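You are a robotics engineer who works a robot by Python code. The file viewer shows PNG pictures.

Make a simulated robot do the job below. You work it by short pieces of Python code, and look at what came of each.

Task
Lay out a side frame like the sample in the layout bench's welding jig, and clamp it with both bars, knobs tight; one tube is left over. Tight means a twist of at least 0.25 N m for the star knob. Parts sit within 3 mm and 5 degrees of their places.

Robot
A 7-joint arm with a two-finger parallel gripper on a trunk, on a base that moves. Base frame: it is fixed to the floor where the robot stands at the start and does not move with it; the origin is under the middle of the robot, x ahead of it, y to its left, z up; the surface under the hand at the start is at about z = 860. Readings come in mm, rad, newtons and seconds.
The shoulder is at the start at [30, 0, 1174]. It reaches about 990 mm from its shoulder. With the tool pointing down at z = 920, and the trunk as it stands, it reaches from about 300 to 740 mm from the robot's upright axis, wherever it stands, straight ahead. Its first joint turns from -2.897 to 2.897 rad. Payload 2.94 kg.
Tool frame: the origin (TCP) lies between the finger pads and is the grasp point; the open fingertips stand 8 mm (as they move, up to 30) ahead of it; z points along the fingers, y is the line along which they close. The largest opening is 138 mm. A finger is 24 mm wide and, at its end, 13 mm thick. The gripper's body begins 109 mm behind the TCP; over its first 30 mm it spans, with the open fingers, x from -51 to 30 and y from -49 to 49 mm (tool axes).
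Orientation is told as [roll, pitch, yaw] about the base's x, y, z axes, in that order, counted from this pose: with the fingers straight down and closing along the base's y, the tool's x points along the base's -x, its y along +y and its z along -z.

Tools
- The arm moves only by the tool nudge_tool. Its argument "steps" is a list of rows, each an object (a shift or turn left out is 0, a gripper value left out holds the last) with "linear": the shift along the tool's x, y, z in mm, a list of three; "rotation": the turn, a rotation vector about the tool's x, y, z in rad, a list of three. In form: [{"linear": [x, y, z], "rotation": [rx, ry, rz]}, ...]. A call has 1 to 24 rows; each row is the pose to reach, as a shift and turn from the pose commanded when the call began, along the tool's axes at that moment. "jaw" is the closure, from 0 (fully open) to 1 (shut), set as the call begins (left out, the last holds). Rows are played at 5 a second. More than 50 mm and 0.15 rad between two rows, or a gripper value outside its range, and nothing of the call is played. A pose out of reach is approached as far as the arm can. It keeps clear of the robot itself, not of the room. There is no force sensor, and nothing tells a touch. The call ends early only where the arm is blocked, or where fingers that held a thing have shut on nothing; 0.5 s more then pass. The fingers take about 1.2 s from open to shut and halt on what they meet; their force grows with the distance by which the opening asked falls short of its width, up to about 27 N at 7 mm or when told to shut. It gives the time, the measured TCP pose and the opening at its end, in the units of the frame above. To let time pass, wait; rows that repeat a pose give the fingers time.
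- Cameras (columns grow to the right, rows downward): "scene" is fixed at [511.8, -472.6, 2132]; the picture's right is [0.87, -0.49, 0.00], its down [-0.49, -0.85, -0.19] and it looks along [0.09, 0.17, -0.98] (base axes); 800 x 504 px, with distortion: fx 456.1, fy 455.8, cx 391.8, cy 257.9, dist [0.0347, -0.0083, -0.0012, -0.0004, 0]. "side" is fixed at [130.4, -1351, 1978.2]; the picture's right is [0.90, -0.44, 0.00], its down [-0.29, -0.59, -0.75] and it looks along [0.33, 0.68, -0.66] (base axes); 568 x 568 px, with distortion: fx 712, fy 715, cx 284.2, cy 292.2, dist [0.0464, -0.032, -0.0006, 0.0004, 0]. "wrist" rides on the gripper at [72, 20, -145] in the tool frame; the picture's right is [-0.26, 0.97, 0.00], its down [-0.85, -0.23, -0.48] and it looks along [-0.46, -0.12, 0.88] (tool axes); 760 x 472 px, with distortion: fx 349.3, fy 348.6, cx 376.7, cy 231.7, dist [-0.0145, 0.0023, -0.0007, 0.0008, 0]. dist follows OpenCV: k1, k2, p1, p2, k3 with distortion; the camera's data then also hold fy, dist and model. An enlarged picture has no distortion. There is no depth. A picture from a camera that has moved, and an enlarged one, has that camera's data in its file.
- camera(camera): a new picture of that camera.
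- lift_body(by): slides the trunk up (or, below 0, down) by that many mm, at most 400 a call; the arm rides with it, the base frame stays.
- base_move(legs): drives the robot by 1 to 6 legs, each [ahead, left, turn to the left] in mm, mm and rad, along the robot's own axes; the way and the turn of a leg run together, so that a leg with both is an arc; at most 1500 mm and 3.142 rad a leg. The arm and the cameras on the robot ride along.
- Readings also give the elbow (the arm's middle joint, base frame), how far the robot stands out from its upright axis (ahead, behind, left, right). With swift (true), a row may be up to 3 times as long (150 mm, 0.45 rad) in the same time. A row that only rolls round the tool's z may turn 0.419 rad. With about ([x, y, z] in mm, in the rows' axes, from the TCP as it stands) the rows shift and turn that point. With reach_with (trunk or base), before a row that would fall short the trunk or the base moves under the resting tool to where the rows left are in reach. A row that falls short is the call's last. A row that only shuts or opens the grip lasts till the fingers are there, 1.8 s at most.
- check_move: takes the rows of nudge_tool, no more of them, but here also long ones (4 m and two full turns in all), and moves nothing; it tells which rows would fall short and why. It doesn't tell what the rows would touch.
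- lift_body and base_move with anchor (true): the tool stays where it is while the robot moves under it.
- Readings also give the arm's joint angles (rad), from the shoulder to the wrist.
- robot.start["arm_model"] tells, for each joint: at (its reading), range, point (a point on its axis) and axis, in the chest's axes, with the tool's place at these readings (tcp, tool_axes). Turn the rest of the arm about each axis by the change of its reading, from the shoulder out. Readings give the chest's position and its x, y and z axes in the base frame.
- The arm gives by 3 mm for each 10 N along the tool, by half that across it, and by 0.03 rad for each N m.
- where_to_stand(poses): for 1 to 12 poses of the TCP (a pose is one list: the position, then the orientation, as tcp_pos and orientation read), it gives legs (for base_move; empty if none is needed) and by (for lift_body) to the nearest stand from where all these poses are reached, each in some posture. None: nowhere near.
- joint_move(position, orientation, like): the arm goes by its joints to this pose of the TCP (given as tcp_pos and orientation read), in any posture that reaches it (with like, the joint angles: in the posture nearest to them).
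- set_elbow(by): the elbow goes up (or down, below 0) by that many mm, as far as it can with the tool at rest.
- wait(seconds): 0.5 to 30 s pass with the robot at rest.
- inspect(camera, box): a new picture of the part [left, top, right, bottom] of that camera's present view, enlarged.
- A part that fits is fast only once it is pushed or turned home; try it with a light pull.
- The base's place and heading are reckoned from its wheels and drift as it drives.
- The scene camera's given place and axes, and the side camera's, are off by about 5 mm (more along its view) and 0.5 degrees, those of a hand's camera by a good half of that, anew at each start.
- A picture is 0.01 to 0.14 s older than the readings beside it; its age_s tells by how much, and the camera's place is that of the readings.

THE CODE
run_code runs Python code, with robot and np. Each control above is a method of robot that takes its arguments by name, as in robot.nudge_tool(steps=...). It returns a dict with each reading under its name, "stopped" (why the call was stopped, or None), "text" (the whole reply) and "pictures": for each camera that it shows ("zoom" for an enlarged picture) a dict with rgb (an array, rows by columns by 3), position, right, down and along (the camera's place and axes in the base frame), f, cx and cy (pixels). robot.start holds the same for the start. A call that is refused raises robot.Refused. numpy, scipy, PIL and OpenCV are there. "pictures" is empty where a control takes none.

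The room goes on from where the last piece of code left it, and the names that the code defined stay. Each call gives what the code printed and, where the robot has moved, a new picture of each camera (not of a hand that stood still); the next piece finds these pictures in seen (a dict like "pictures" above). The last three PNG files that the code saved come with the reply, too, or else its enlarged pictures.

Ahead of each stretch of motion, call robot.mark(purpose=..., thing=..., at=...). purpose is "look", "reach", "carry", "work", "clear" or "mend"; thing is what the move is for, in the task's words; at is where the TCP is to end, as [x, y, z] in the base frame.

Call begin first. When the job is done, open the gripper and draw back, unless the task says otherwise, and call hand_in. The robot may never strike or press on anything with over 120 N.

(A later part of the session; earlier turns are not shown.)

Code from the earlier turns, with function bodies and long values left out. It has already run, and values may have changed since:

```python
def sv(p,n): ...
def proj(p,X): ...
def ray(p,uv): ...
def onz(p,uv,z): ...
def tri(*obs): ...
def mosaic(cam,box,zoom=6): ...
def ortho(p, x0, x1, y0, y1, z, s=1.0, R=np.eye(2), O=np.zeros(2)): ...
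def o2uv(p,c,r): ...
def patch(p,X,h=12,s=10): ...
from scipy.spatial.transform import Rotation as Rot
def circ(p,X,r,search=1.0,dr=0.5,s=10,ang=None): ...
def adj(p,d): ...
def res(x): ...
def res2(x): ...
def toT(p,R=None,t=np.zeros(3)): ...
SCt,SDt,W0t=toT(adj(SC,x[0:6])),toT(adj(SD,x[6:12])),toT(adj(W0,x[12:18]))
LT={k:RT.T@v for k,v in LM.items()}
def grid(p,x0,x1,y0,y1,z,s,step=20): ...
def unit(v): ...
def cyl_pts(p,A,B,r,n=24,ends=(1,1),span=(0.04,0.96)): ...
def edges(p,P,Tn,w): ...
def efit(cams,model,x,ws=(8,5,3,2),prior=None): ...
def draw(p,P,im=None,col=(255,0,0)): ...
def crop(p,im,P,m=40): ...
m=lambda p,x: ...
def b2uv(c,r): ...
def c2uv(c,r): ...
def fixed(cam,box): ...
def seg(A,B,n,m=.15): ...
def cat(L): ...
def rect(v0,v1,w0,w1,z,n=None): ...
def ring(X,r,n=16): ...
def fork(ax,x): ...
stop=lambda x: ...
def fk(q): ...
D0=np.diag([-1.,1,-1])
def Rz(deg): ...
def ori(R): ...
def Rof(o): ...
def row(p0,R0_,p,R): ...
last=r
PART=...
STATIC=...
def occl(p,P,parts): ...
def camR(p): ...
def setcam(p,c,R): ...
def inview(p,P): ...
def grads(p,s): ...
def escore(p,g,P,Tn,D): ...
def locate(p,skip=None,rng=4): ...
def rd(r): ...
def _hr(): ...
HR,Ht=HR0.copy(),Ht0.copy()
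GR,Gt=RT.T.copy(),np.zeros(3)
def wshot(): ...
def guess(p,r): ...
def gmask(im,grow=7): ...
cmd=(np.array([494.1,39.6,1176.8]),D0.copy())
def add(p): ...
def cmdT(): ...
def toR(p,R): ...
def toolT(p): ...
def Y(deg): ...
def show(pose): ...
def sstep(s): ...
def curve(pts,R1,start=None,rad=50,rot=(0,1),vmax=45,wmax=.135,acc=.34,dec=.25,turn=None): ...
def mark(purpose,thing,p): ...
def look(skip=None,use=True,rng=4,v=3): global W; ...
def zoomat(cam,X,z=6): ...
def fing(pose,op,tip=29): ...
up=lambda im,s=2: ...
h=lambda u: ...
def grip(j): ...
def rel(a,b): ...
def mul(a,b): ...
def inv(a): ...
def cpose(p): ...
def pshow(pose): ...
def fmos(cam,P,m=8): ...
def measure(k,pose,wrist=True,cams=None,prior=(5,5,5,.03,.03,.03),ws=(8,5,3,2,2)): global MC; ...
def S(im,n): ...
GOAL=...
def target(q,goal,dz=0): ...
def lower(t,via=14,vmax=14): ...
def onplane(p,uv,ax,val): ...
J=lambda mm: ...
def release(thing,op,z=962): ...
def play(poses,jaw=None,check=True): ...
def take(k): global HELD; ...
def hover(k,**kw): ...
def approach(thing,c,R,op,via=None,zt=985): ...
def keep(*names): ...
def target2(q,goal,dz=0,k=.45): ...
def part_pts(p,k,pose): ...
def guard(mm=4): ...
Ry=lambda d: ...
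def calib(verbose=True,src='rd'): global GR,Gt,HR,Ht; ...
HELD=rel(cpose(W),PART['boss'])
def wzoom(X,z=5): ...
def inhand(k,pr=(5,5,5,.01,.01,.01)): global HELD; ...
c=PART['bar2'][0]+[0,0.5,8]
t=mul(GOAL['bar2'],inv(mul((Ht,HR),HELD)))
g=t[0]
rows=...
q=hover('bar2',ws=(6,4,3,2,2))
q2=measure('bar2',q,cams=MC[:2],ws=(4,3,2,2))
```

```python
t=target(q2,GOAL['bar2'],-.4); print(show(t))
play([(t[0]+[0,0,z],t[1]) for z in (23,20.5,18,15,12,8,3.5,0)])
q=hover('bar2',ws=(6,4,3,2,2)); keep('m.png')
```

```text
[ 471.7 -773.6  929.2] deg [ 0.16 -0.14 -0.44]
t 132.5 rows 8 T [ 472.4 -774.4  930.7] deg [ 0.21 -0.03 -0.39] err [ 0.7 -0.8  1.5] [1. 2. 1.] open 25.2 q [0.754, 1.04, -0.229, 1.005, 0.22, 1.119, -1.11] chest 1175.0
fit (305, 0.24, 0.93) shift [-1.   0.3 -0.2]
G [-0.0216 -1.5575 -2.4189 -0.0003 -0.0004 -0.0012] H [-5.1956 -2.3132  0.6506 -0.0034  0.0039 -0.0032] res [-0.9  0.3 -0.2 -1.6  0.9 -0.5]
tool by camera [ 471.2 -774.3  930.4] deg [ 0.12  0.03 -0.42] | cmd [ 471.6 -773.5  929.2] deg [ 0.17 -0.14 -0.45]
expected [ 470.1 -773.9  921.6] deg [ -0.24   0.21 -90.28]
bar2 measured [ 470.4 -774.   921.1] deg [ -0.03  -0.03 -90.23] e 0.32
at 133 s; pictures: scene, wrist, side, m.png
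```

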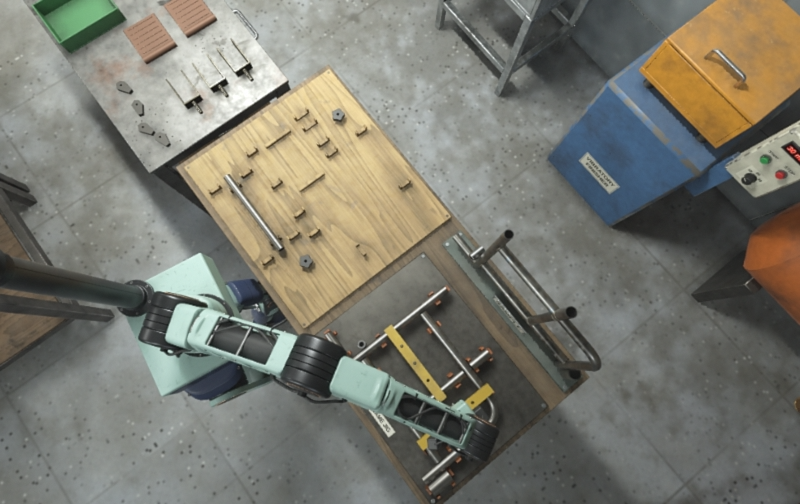

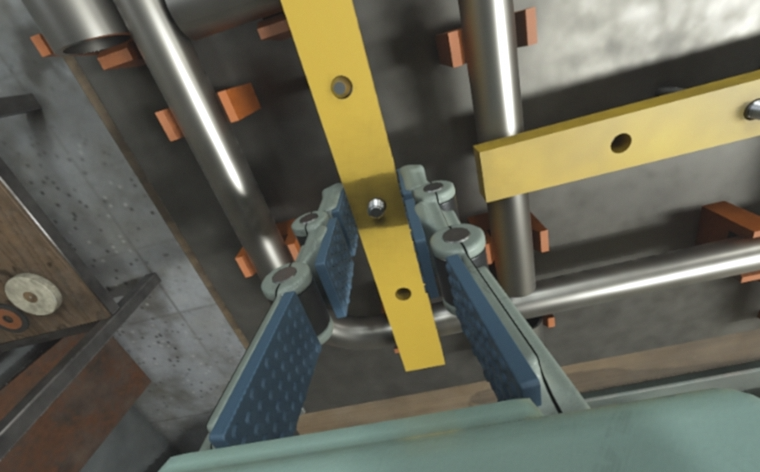

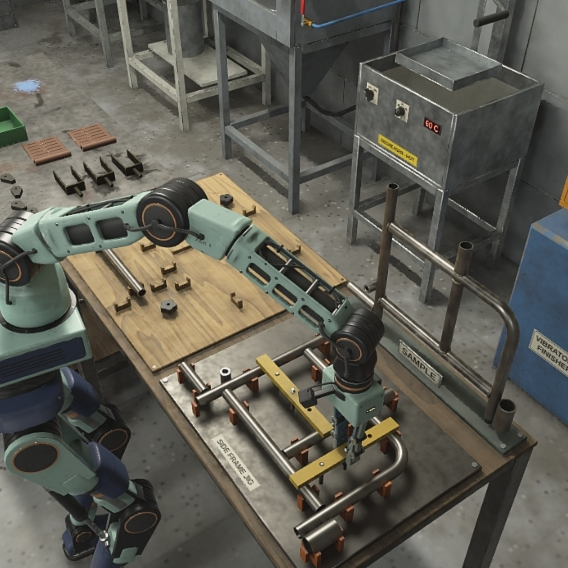

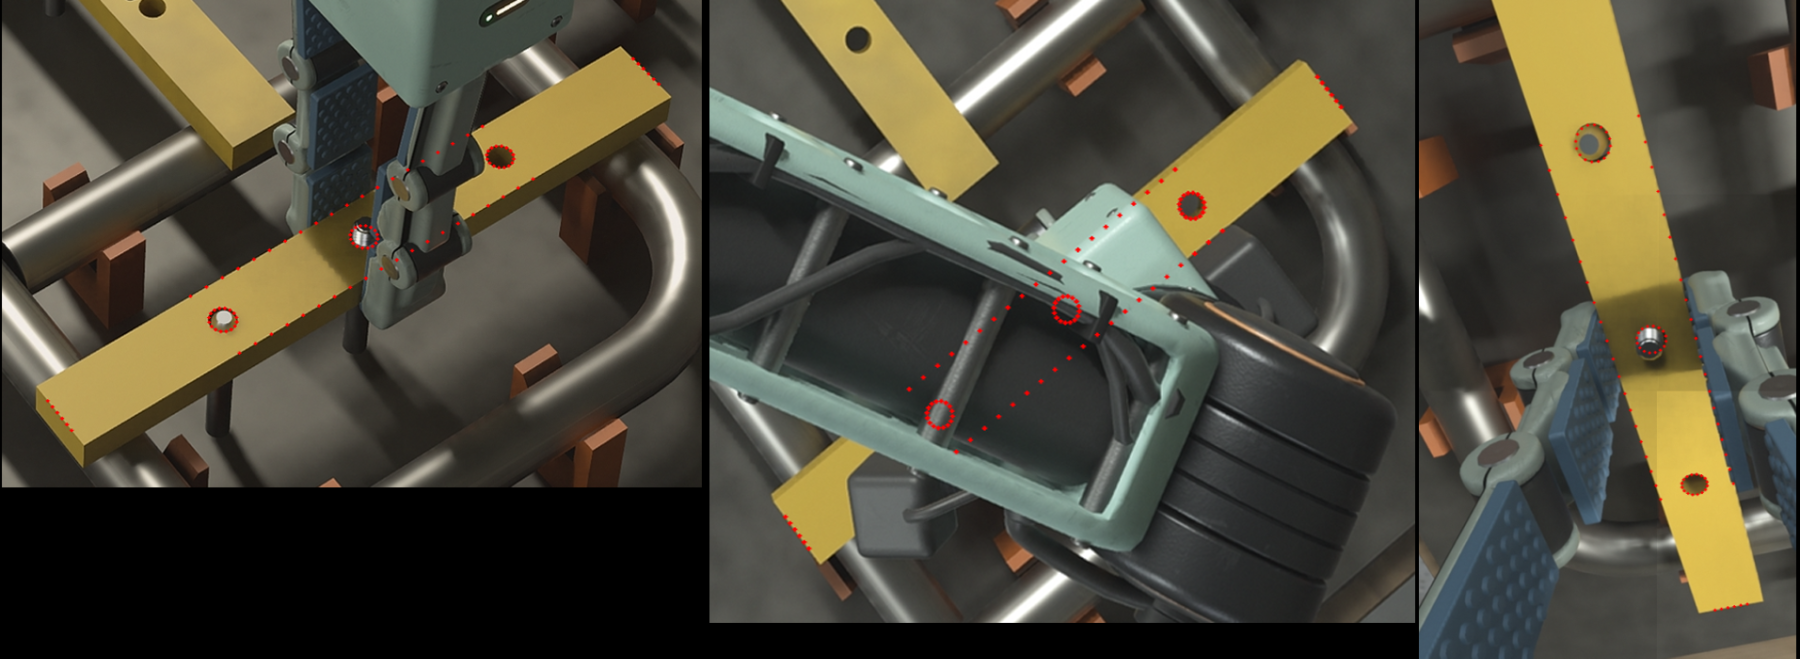

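```python
def star(rs):
    r=np.tile([rs[0],rs[1],rs[2],rs[3],rs[2],rs[1]],5); t=np.radians(np.arange(30)*12)
    V=np.stack([r*np.cos(t),r*np.sin(t),0*t],1)
    return cat([seg(V[i],V[(i+1)%30],2,.3) for i in range(30)])
def tr(pose,PT): return pose[0]+PT[0]@pose[1].T,PT[1]@pose[1].T
for k,a0 in (('k1',181),('k2',186)):
    x_,e=efit([SCt,SDt],lambda p,x:tr((LT[k],Rz(x[0])),star(x[1:])),[a0,19.3,18.2,16,14.9],ws=(3,2,2)); print(k,x_,e); PART[k]=(LT[k].copy(),Rz(x_[0]))
    if k=='k1': RS=x_[1:]
_pp2=part_pts
def part_pts(p,k,pose):
    if k in ('k1','k2'): return tr(pose,cat([star(RS),ring((0,0,0),4.2,30)]))
    return _pp2(p,k,pose)
yawof=lambda R:np.degrees(np.arctan2(R[1,0],R[0,0]))
release('second clamp bar',52,z=972)
y1=(yawof(PART['k1'][1])+18)%36-18+72; print(y1)
c=PART['k1'][0]+[0,0,8.5]
approach('first star knob',c,Y(y1),None,via=(440,-380),zt=980); guard()
PART['bar2']=measure('bar2',GOAL['bar2'],wrist=False,ws=(4,3,2,2))
look(); print(rel(toolT(W),PART['k1'])[0]); keep('w.png')
```

```text
k1 [180.1718  19.0108  18.0974  15.7645  14.6294] 0.20024865865432992
k2 [185.4511  19.2643  18.2551  15.9875  14.7817] 0.2648557165620229
t 133.3 rows 1 T [ 471.6 -773.8  930.1] deg [ 0.21 -0.02 -0.39] err [-0.  -0.2  0.9] [1. 2. 1.] open 51.4 q [0.754, 1.042, -0.229, 1.005, 0.22, 1.117, -1.11] chest 1174.9
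t 134.2 rows 2 T [ 470.9 -775.   973.8] deg [ 0.1  -0.02 -0.39] err [-0.7 -1.4  1.8] [-1.  2.  1.] open 51.4 q [0.754, 0.986, -0.232, 0.986, 0.208, 1.19, -1.103] chest 1174.9
72.1718379770422
16
t 137.8 rows 16 T [ 403.3 -202.5  893.6] deg [ 0.03 -0.05 72.15] err [ 0.1  1.6 -0.2] [ 1.  0. -0.] open 51.4 q [-0.073, 0.367, 0.147, 2.529, -0.204, 0.253, -1.002] chest 1174.1
bar2 measured [ 470.2 -774.1  921. ] deg [ -0.08  -0.1  -90.24] e 0.24
fit (206, 0.01, 0.99) shift [-0.3 -0.3  0.1]
G [-0.0649 -1.583  -2.4034 -0.0003 -0.0004 -0.0012] H [-5.1836 -2.3051  0.6506 -0.0034  0.0039 -0.0032] res [-0.3 -0.3  0.1 -0.2  1.2  1.7]
tool by camera [ 402.7 -202.8  893.6] deg [ 0.09 -0.02 72.25] | cmd [ 403.2 -204.1  893.8] deg [ 0.    0.   72.17]
[ 1.0944 -0.8953  8.3312]
at 138 s; pictures: scene, wrist, side, w.png
```

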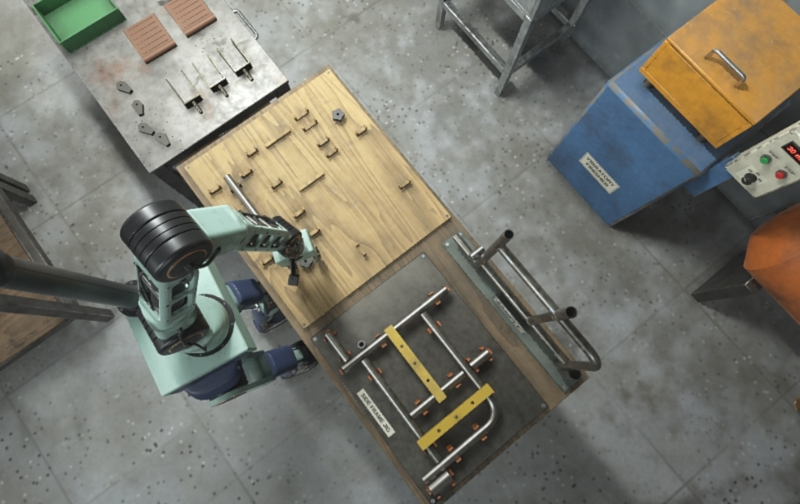

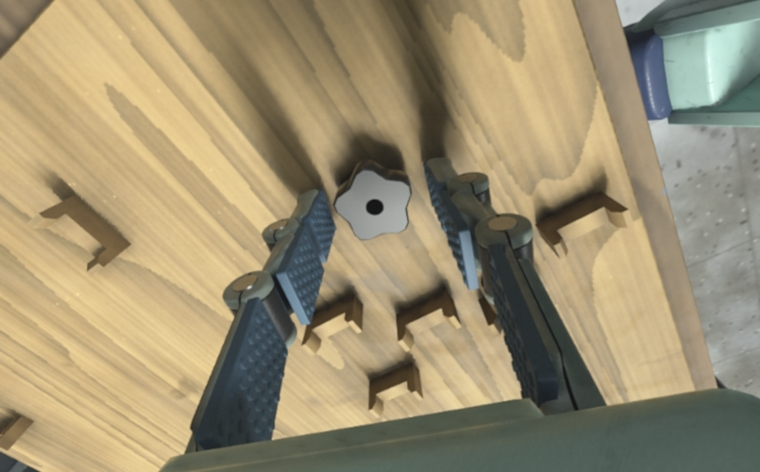

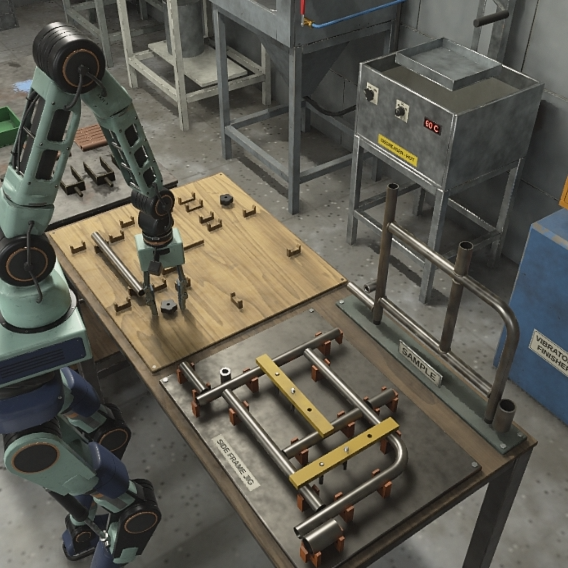

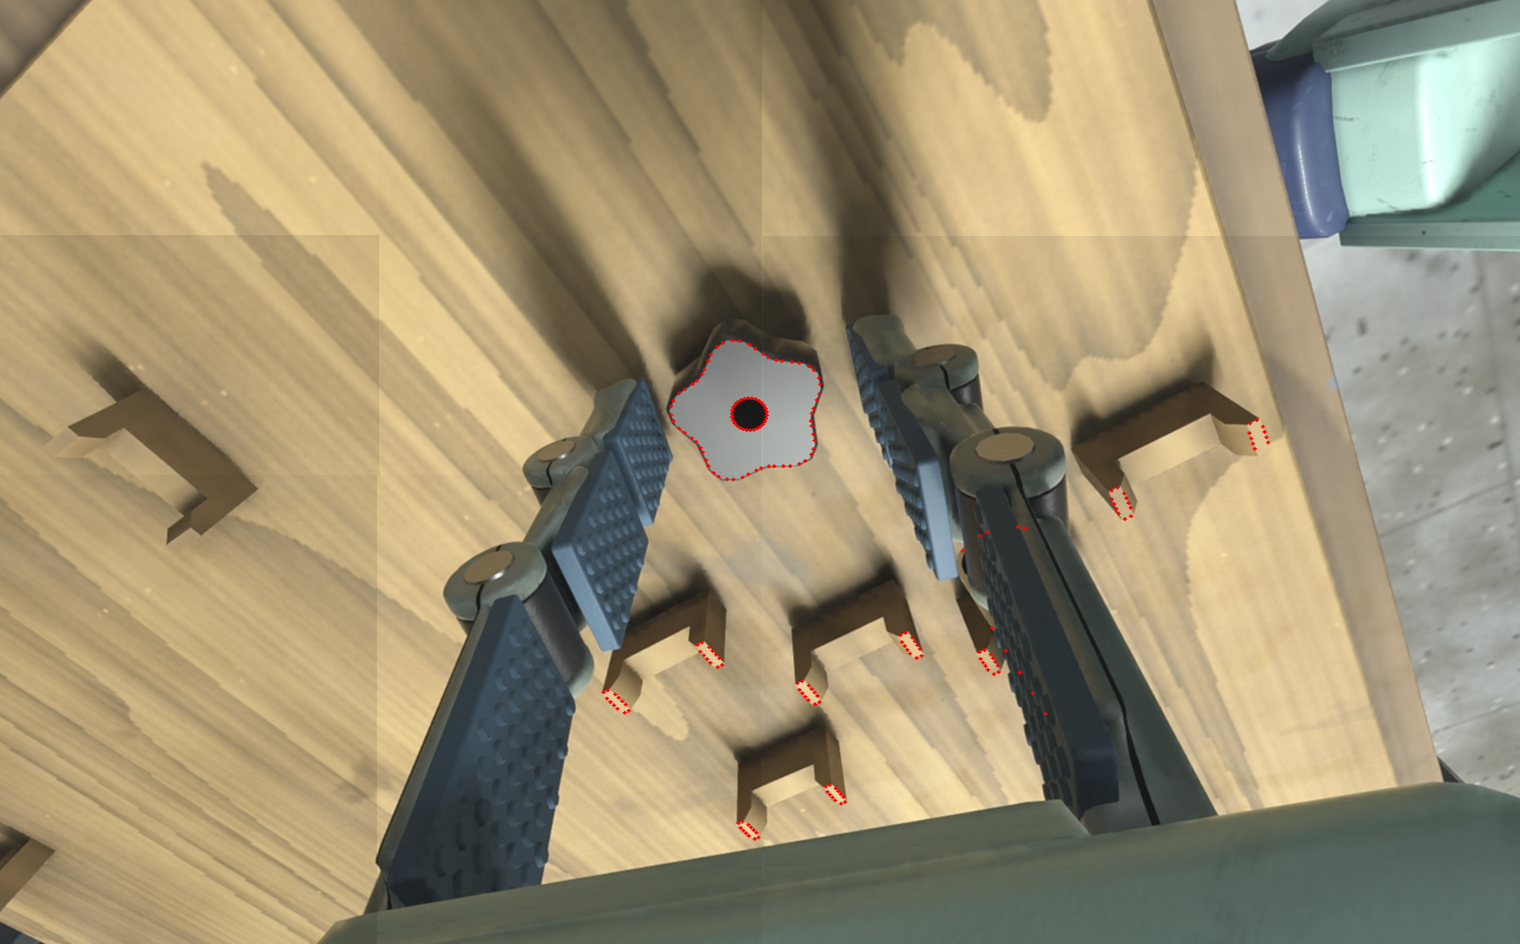

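```python
def knob_in(k,pr=(3,3,3,.002,.002,.3),search=False):
    global HELD
    q=mul(cpose(W),HELD); Wn=dict(W); Wn.pop('mask')
    if search:
        g=grads(Wn,2); best=(-9,)
        o=np.arange(-2,2.1,1.);D=np.stack(np.meshgrid(o,o,np.arange(-4,4.1,1.)),-1).reshape(-1,3)
        for a in np.arange(-36,36,3):
            qq=(q[0],q[1]@Rz(a)); s=escore(Wn,g,*part_pts(Wn,k,qq),D)
            if s.max()>best[0]: best=(s.max(),(qq[0]+D[s.argmax()],qq[1]))
        q=best[1]
    q=measure(k,q,cams=[zoomat('side',q[0]),Wn],ws=(5,3,2,2),prior=pr); HELD=rel(cpose(W),q); PART[k]=q
    i=mul((Ht,HR),HELD); print('in tool',i[0].round(2),'angle to hand',round((yawof(q[1])-yawof(toolT(W)[1]@D0))%72,2)); return q
take('k1'); knob_in('k1',search=True)
STUD={'k1':np.array([470.22,-606.5]),'k2':np.array([470.2,-774.55])}
i=mul((Ht,HR),HELD)[0]; R=Y(116); g=np.array([*STUD['k1'],953.8])-R@i
mark('carry','first star knob',g-[0,0,5])
play(curve([[c[0],c[1],985],[450,-380,992],[g[0],g[1],995],g],R,rad=[(55,50),(80,80),(55,24)],vmax=44,dec=.15,rot=(.15,.85)))
t,R=rd(last); PART['k1']=mul(mul((GR@t+Gt,GR@R),(Ht,HR)),HELD)
look('k1'); q=knob_in('k1'); keep('m.png')
```

```text
t 138.9 rows 1 T [ 403.2 -202.7  893.8] deg [-0.08 -0.05 72.15] err [-0.1  1.4  0. ] [ 0. -2. -0.] open 37.4 q [-0.073, 0.365, 0.145, 2.531, -0.204, 0.253, -1.002] chest 1174.1
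fit (120, 0.02, 0.89) shift [-0.2 -0.1 -0.3]
G [-0.0725 -1.5949 -2.4198 -0.0003 -0.0004 -0.0012] H [-5.1818 -2.2997  0.6506 -0.0034  0.0039 -0.0032] res [-0.2 -0.1 -0.3  0.4  0.4  1.2]
tool by camera [ 402.8 -202.7  893.5] deg [-0.06 -0.06 72.22] | cmd [ 403.2 -204.1  893.8] deg [ 0.    0.   72.17]
in tool [ 1.2 -0.8  8.2]
k1 measured [ 402.1 -203.6  885.4] deg [   0.4     0.02 -179.9 ] e 0.22
in tool [1.08 0.42 8.07] angle to hand 35.89
t 142.4 rows 16 T [ 470.4 -606.4  962.7] deg [  0.04  -0.26 115.86] err [ 0.3 -1.   0.8] [ 4.  3. -2.] open 37.4 q [0.756, 0.625, 0.087, 1.686, -0.066, 0.838, -2.812] chest 1174.6
fit (462, 0.25, 0.91) shift [-0.3  0.7  0.8]
G [-0.1204 -1.6205 -2.4026 -0.0003 -0.0004 -0.0012] H [-5.2217 -2.3324  0.6506 -0.0034  0.0038 -0.0033] res [-0.3  0.7  0.7  0.5  0.1 -0.3]
tool by camera [ 470.1 -605.6  963.5] deg [  0.04  -0.29 115.85] | cmd [ 470.1 -605.3  961.9] deg [  0.   0. 116.]
k1 measured [ 470.1 -606.3  954.6] deg [  -1.7     1.75 -136.5 ] e 0.27
in tool [0.67 0.25 8.95] angle to hand 35.65
at 142 s; pictures: scene, wrist, side, m.png
```

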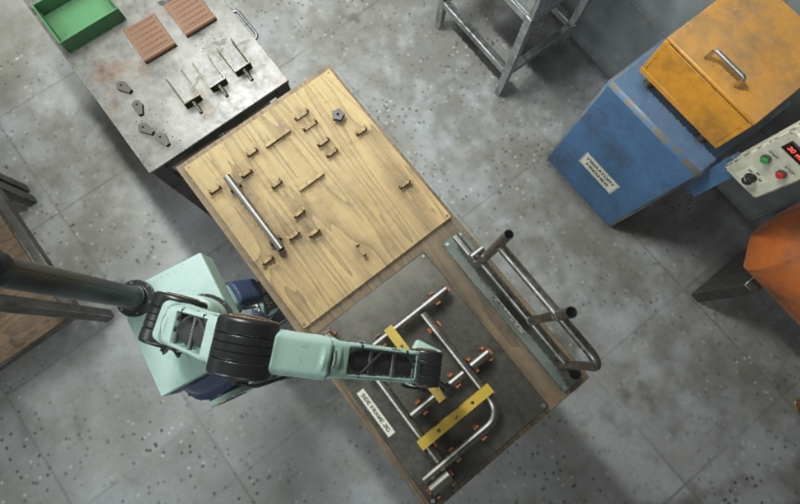

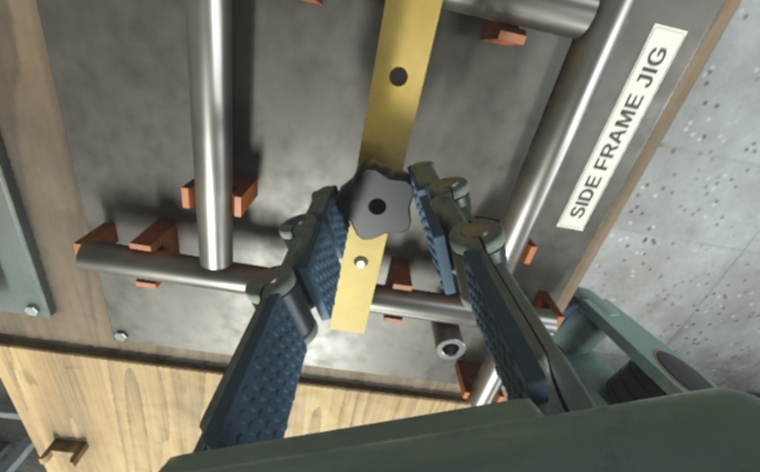

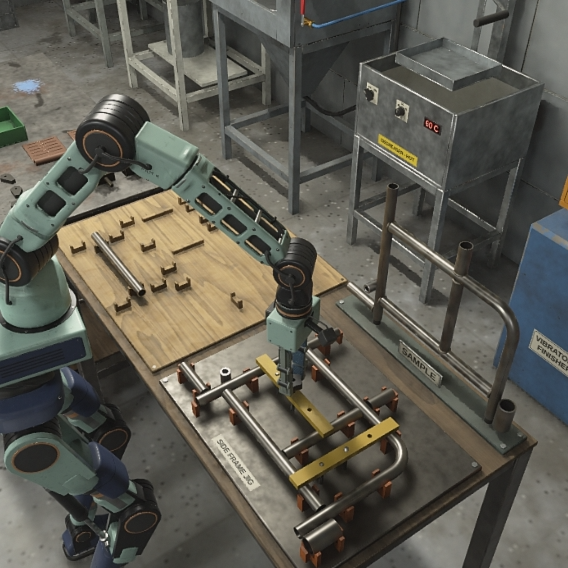

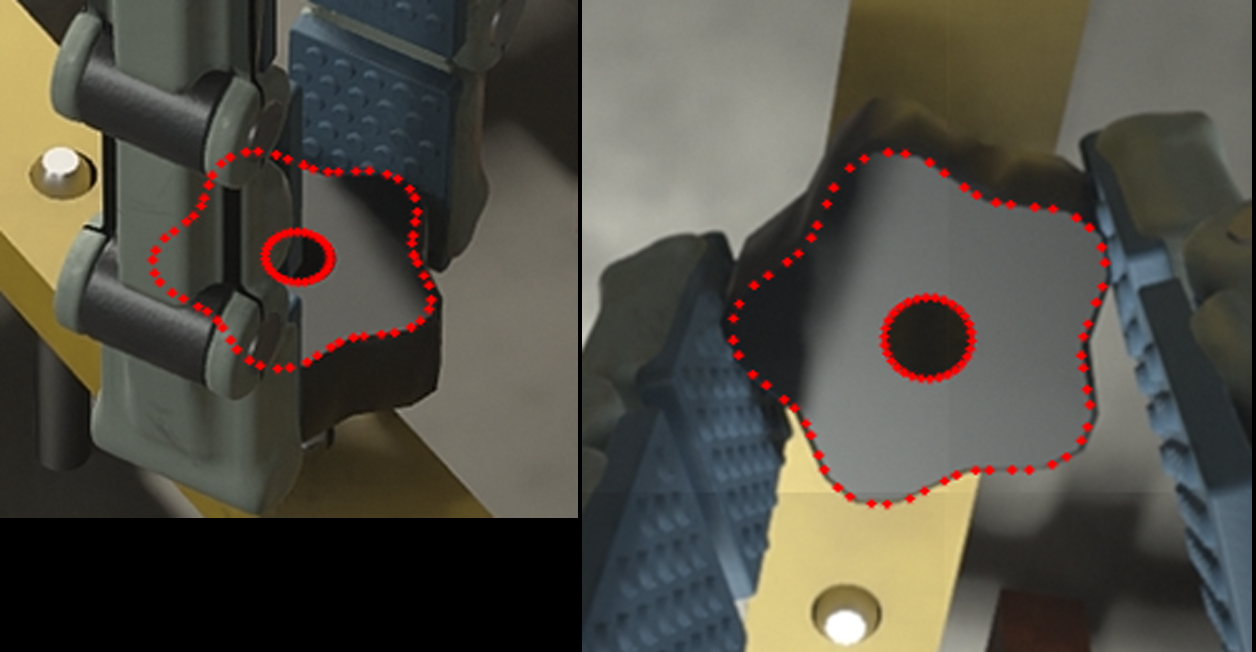

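```python
def knob_w(k,q,pr=(3,3,3,.05,.05,.3)):
    wz=wzoom(q[0],4); q=measure(k,q,cams=[wz],ws=(8,5,3,2,2),prior=pr); i=rel(toolT(W),q)
    print('axis in T',np.degrees(q[1][:2,2]).round(2),'in tool',i[0].round(2),'axis in tool',np.degrees(i[1][:2,2]).round(2)); return q
q0=(q[0]+[0,0,.5],Rz(yawof(q[1])))
qa=knob_w('k1',q0); qb=knob_w('k1',q)
```

```text
k1 measured [ 470.3 -607.5  957.6] deg [   2.3     2.06 -137.34] e 0.61
axis in T [-3.07  0.3 ] in tool [1.78 0.62 5.86] axis in tool [-1.9   2.68]
k1 measured [ 470.5 -608.5  960. ] deg [   1.61   -1.65 -135.68] e 0.49
axis in T [0.05 2.3 ] in tool [2.82 0.88 3.54] axis in tool [-2.34 -1.01]
at 142 s; pictures: m.png
```

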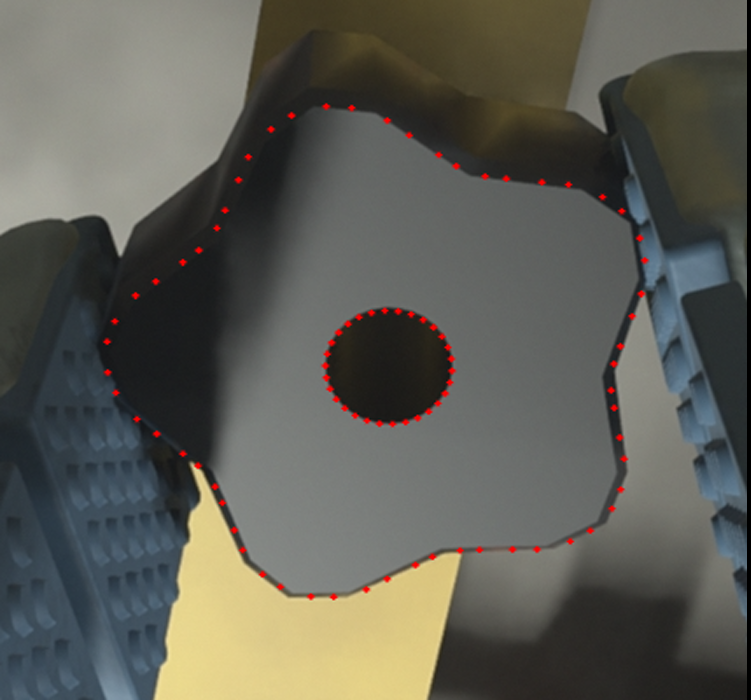

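```python
KI=np.array([1.0,.38,8.2])
Rk=toolT(W)[1].T@Rz(-136.4)
HELD=rel((Ht,HR),(KI,D0@Rz(yawof(D0@Rk))))
p,R=cmdT()
play([(p+[0,0,-z],R) for z in (2,4,6,7.5,8.5)])
def kstate(k):
    look(k,use=False); q=mul(cpose(W),HELD); print('knob by hand',q[0].round(2)); return q
q=kstate('k1')
sd=zoomat('side',q[0]-[0,0,10]); S(up(sd['rgb'][140:430,140:430],4),'p1.png'); wz=wzoom(q[0],4); S(draw(wz,part_pts(wz,'k1',q)[0]),'p2.png'); keep()
```

```text
t 143.6 rows 5 T [ 470.9 -606.1  955.9] deg [  0.05  -0.26 115.86] err [ 0.8 -0.7  2.5] [ 4.  3. -2.] open 37.4 q [0.754, 0.635, 0.086, 1.688, -0.07, 0.826, -2.808] chest 1174.5
fit (447, 0.25, 0.91) shift [-0.9  0.9  0.7]
tool by camera [ 470.  -605.4  956.5] deg [  0.12  -0.19 115.84] | cmd [ 470.1 -605.3  953.4] deg [  0.   0. 116.]
knob by hand [ 470.04 -606.41  948.33]
at 144 s; pictures: scene, wrist, side, p1.png, p2.png
```

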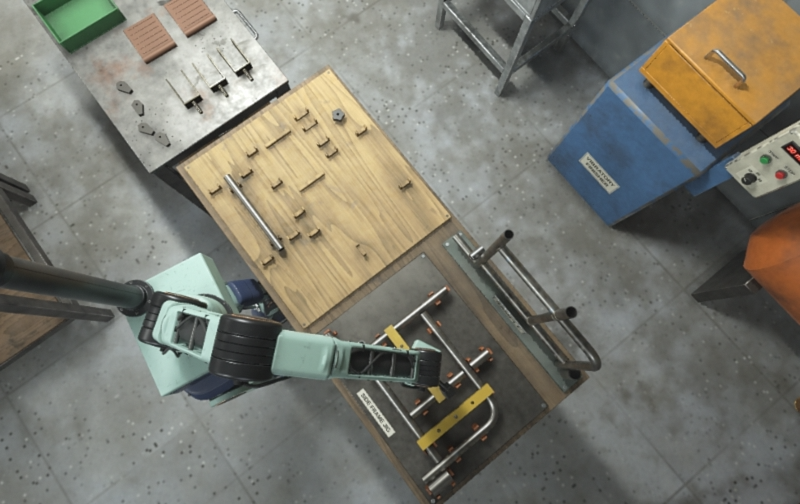

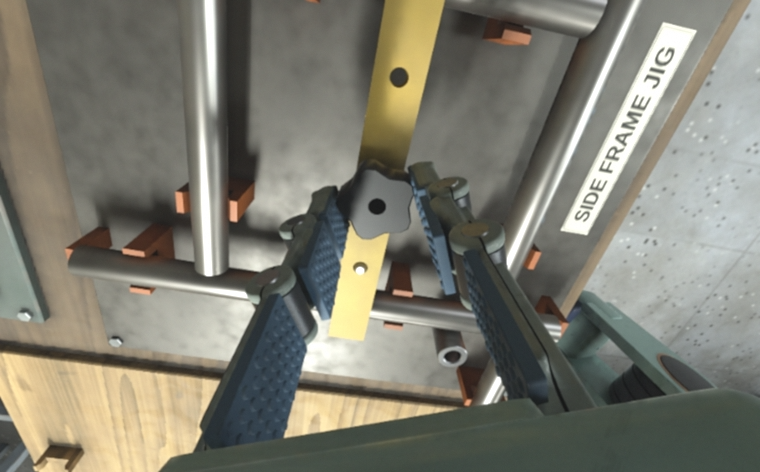

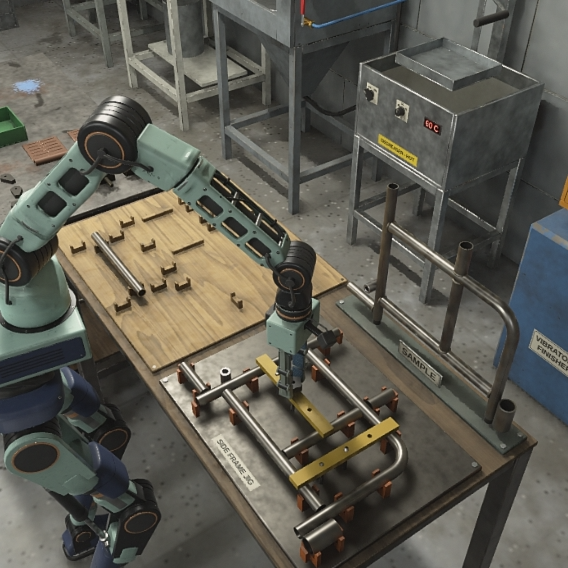

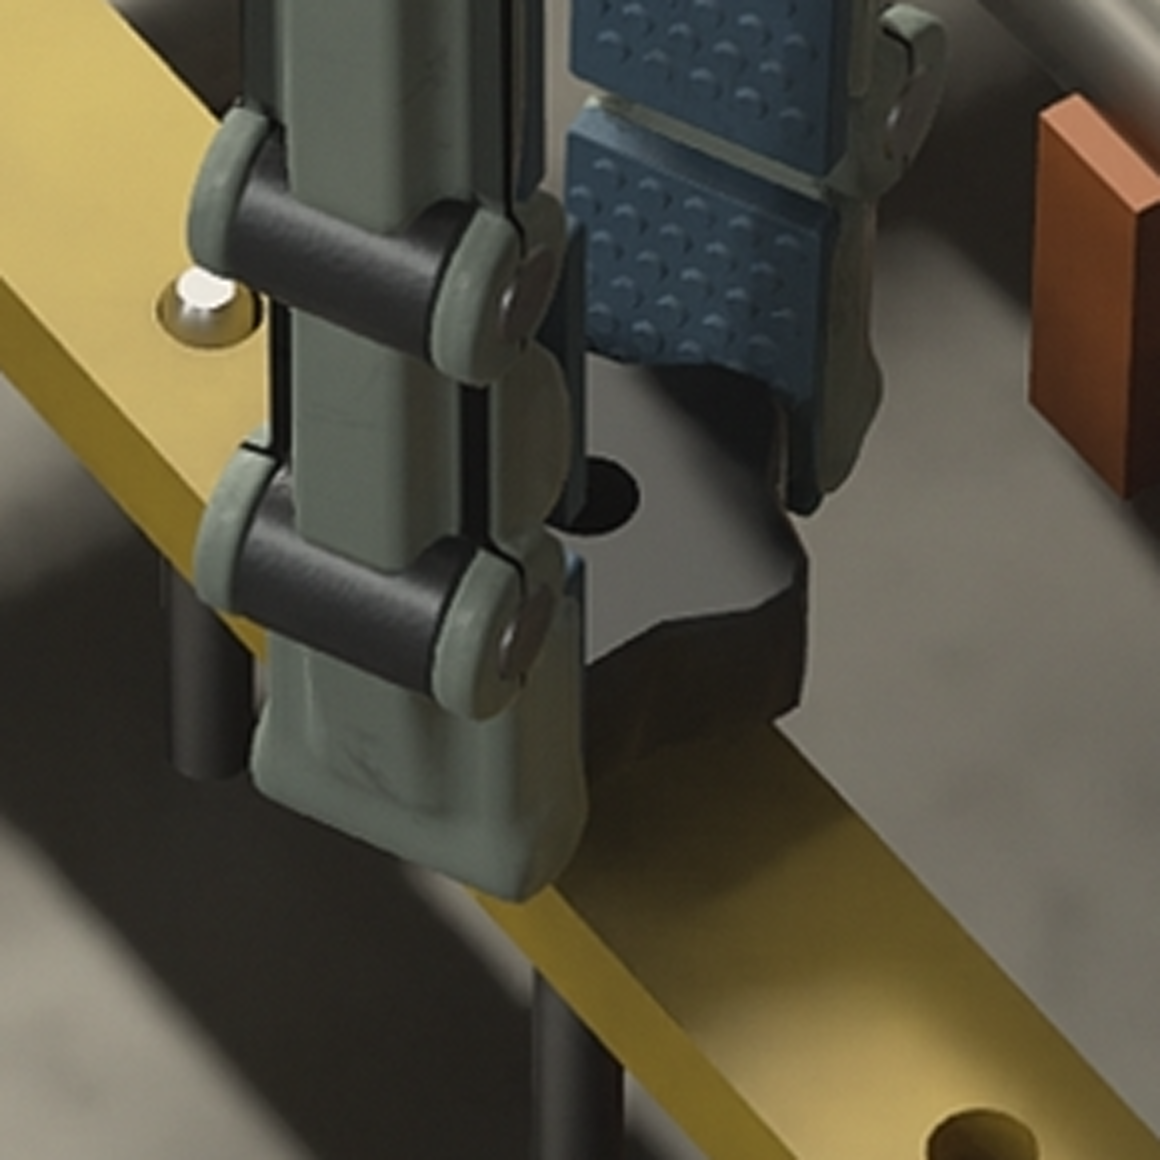

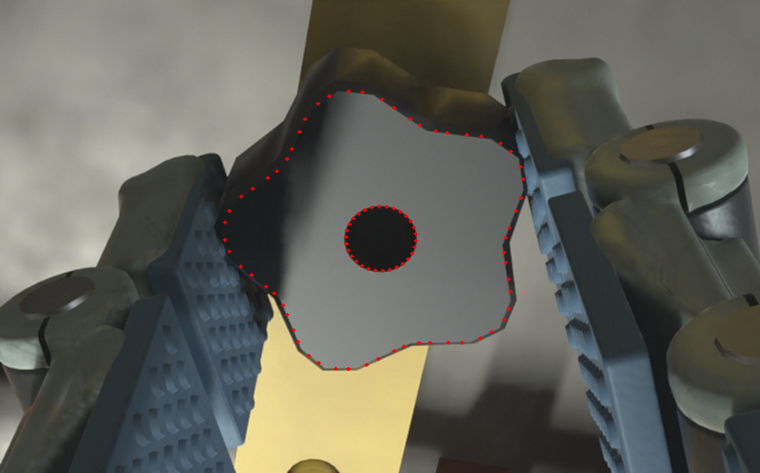

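```python
def prof(total,step=.41,acc=.5,dec=.5):
    for n in range(1,99):
        k=np.arange(n); v=np.minimum(1,np.minimum((k+1)*acc,(n-k)*dec))
        if v.sum()*step>=abs(total): return np.cumsum(v)/v.sum()
def twist(deg,feed=0,ecc=(0,0),shift=(0,0),jaw=None,step=.41,dec=.5):
    """clockwise from above = +deg; feed down in mm; shift in T"""
    global cmd,last
    a=np.radians(deg); e=np.array([*ecc,0.]); sh=cmdT()[1].T@np.array([*shift,0.])
    rows=[]
    for s in prof(a,step,dec=dec):
        Rr=Rz(deg*s); rows.append(dict(linear=[float(v) for v in e-Rr@e+[0,0,feed*s]+sh*s],rotation=[0,0,float(a*s)]))
    t=robot.check_move(steps=rows)['text']
    if 'every row is in reach' not in t: raise RuntimeError(t)
    last=robot.nudge_tool(steps=rows,**({} if jaw is None else dict(jaw=float(jaw))))
    cmd=(cmd[0]+cmd[1]@np.array(rows[-1]['linear']),cmd[1]@Rz(deg)); t,R=rd(last)
    print('t',last['time'],'rows',len(rows),'T',show((GR@t+Gt,GR@R)),'err',(GR@(t-cmd[0])).round(1),(GR@Rot.from_matrix(R@cmd[1].T).as_rotvec()*1000).round(0),'open',last['opening'],'q',last['joint angles'])
    if last['stopped']: print(last['text']); raise RuntimeError(last['stopped'])
mark('work','first star knob',[*STUD['k1'],951.5])
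try:
    twist(324,feed=1.1,ecc=KI[:2])
    q=kstate('k1'); wz=wzoom(q[0],4); S(draw(wz,part_pts(wz,'k1',q)[0]),'p2.png')
    sd=zoomat('side',q[0]-[0,0,10]); S(up(draw(sd,part_pts(sd,'k1',q)[0][::3])[140:430,140:430],3),'p1.png'); keep()
except robot.Refused as e: print('refused',e)
```

```text
t 147.0 rows 15 T [ 469.2 -606.6  955.7] deg [  0.06   0.03 152.24] err [-0.2 -1.   3.4] [-1.  0.  4.] open 37.4 q [-0.047, 0.986, -1.129, 1.695, 0.981, 1.133, 2.1]
fit (401, 0.85, 0.48) shift [ 0.8 -0.3  1.8]
tool by camera [ 470.5 -606.4  957.6] deg [ -0.26   0.11 152.33] | cmd [ 469.5 -605.6  952.3] deg [  0.   0. 152.]
knob by hand [ 471.21 -607.13  949.35]
at 147 s; pictures: scene, wrist, side, p2.png, p1.png
```

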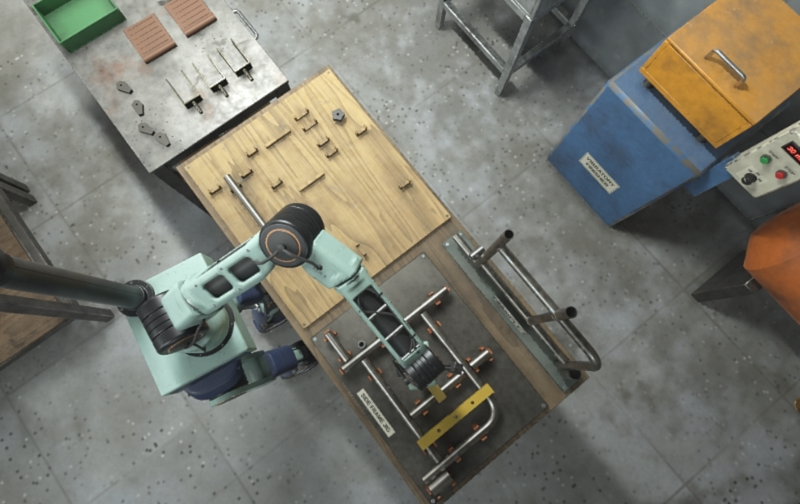

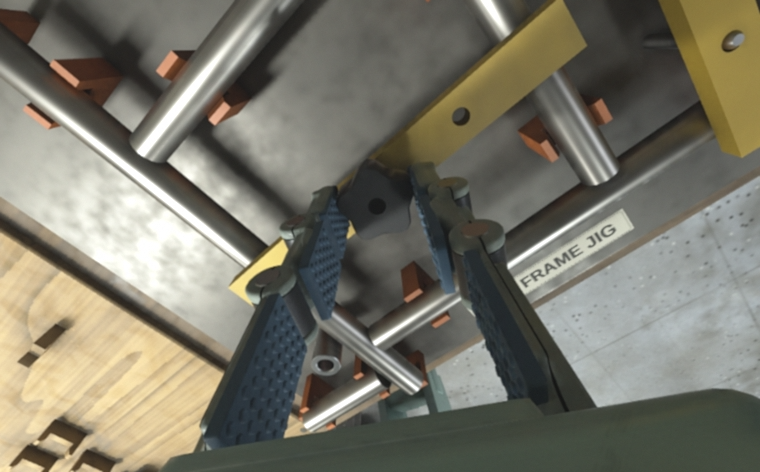

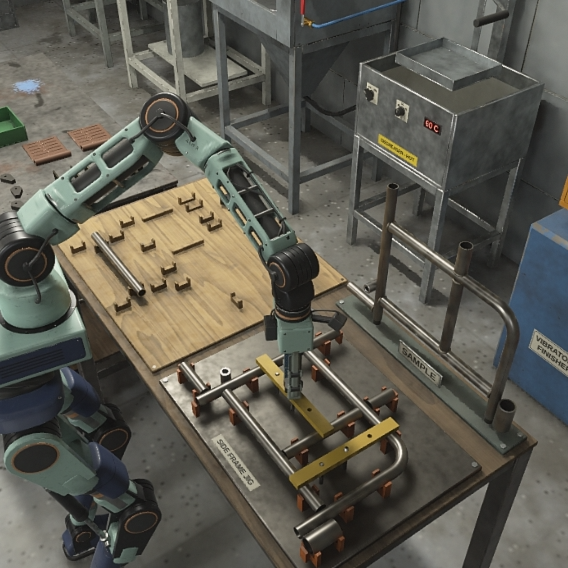

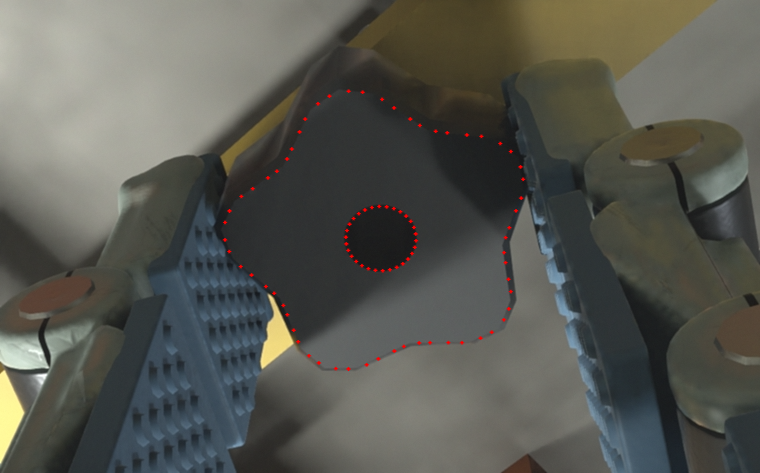

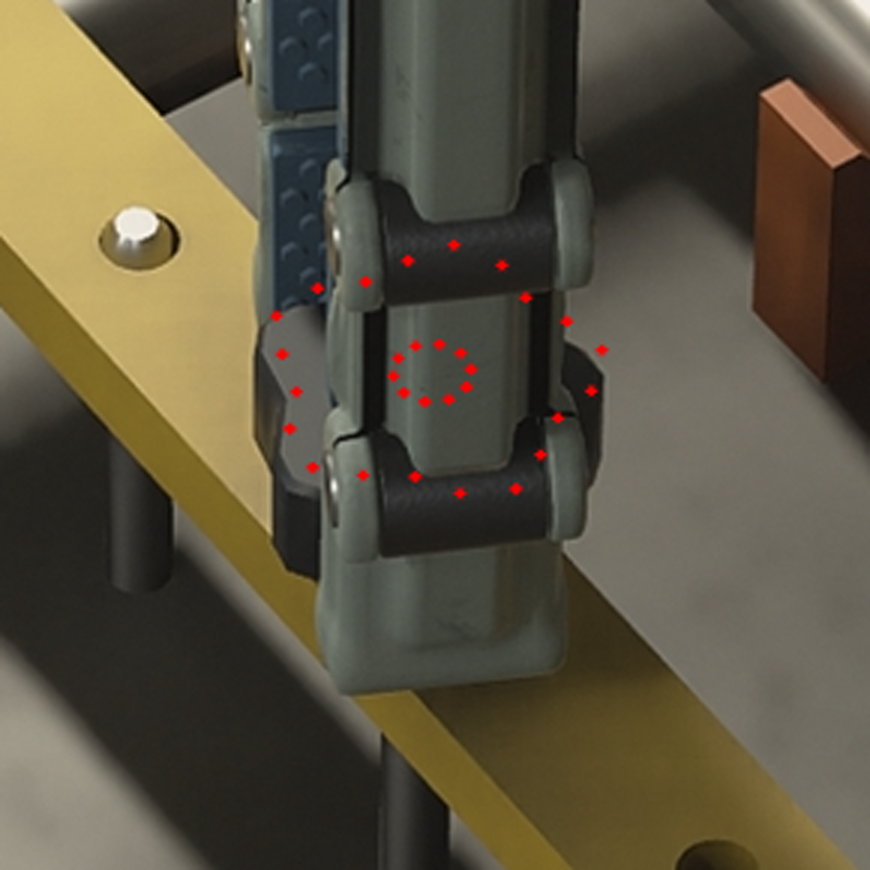

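```python
_loc=locate
def refine(p,skip,ws):
    parts={k:v for k,v in PART.items() if k!=skip}
    for w in ws:
        P,Tn=cat([STATIC]+[part_pts(p,k,v) for k,v in parts.items()]); ok=inview(p,P); ok[ok]&=~occl(p,P[ok],PART); P,Tn=P[ok],Tn[ok]
        u,n,ok=edges(p,P,Tn,w)
        f=lambda x:np.concatenate([((proj(adj(p,x),P)-u)*n).sum(1)[ok],x[:3]/5,x[3:]/.02])
        sc_=np.array([1,1,1,.004,.004,.004]); x=np.zeros(6); c=max(.4,w/6)
        for it in range(12):   # reweighted Gauss-Newton
            r=f(x); Jm=np.stack([(f(x+np.eye(6)[j]*sc_[j]*.01)-r)/.01 for j in range(6)],1); wt=1/np.sqrt(1+(r/c)**2)
            x=x-sc_*np.linalg.lstsq(Jm*wt[:,None],r*wt,rcond=None)[0]
        r=f(x); p=adj(p,x)
    p['fit']=(int(ok.sum()),round(float(np.median(abs(r))),2),round(float((abs(r)<.8).mean()),2)); p['P']=P[ok]; return p
def locate(p,skip=None,rng=4):
    a=refine(_loc(p,skip,rng),skip,(4,3,2,2))
    if a['fit'][2]<.85:
        b=refine(p,skip,(14,10,6,4,3,2,2)); a=max(a,b,key=lambda c:c['fit'][0]*c['fit'][2])
    return a
def efit(cams,model,x,ws=(8,5,3,2),prior=None):
    x=np.array(x,float); x0=x.copy()
    for w in ws:
        E=[edges(p,*model(p,x),w) for p in cams]
        def f(x):
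            r=[(((proj(p,model(p,x)[0])-u)*n).sum(1))[ok] for p,(u,n,ok) in zip(cams,E)]
            r.append((x-x0)/(30 if prior is None else np.array(prior))); return np.concatenate(r)
        c=max(.5,w/5)
        for it in range(10):
            r=f(x); Jm=np.stack([(f(x+np.eye(len(x))[j]*.01)-r)/.01 for j in range(len(x))],1); wt=1/np.sqrt(1+(r/c)**2); wt[-len(x):]=1
            x=x-np.linalg.lstsq(Jm*wt[:,None],r*wt,rcond=None)[0]
    return x,np.median(abs(f(x)))
q=kstate('k1')
sd=zoomat('side',q[0]-[0,0,10]); S(up(draw(sd,part_pts(sd,'k1',q)[0][::3])[140:430,140:430],3),'p1.png')
```

```text
fit (521, 0.26, 0.84) shift [ 0.8  2.2 -0.4]
tool by camera [ 469.3 -605.7  955.2] deg [  0.17   0.13 153.28] | cmd [ 469.5 -605.6  952.3] deg [  0.   0. 152.]
knob by hand [ 469.99 -606.5   946.97]
at 147 s; pictures: w.png, p1.png
```

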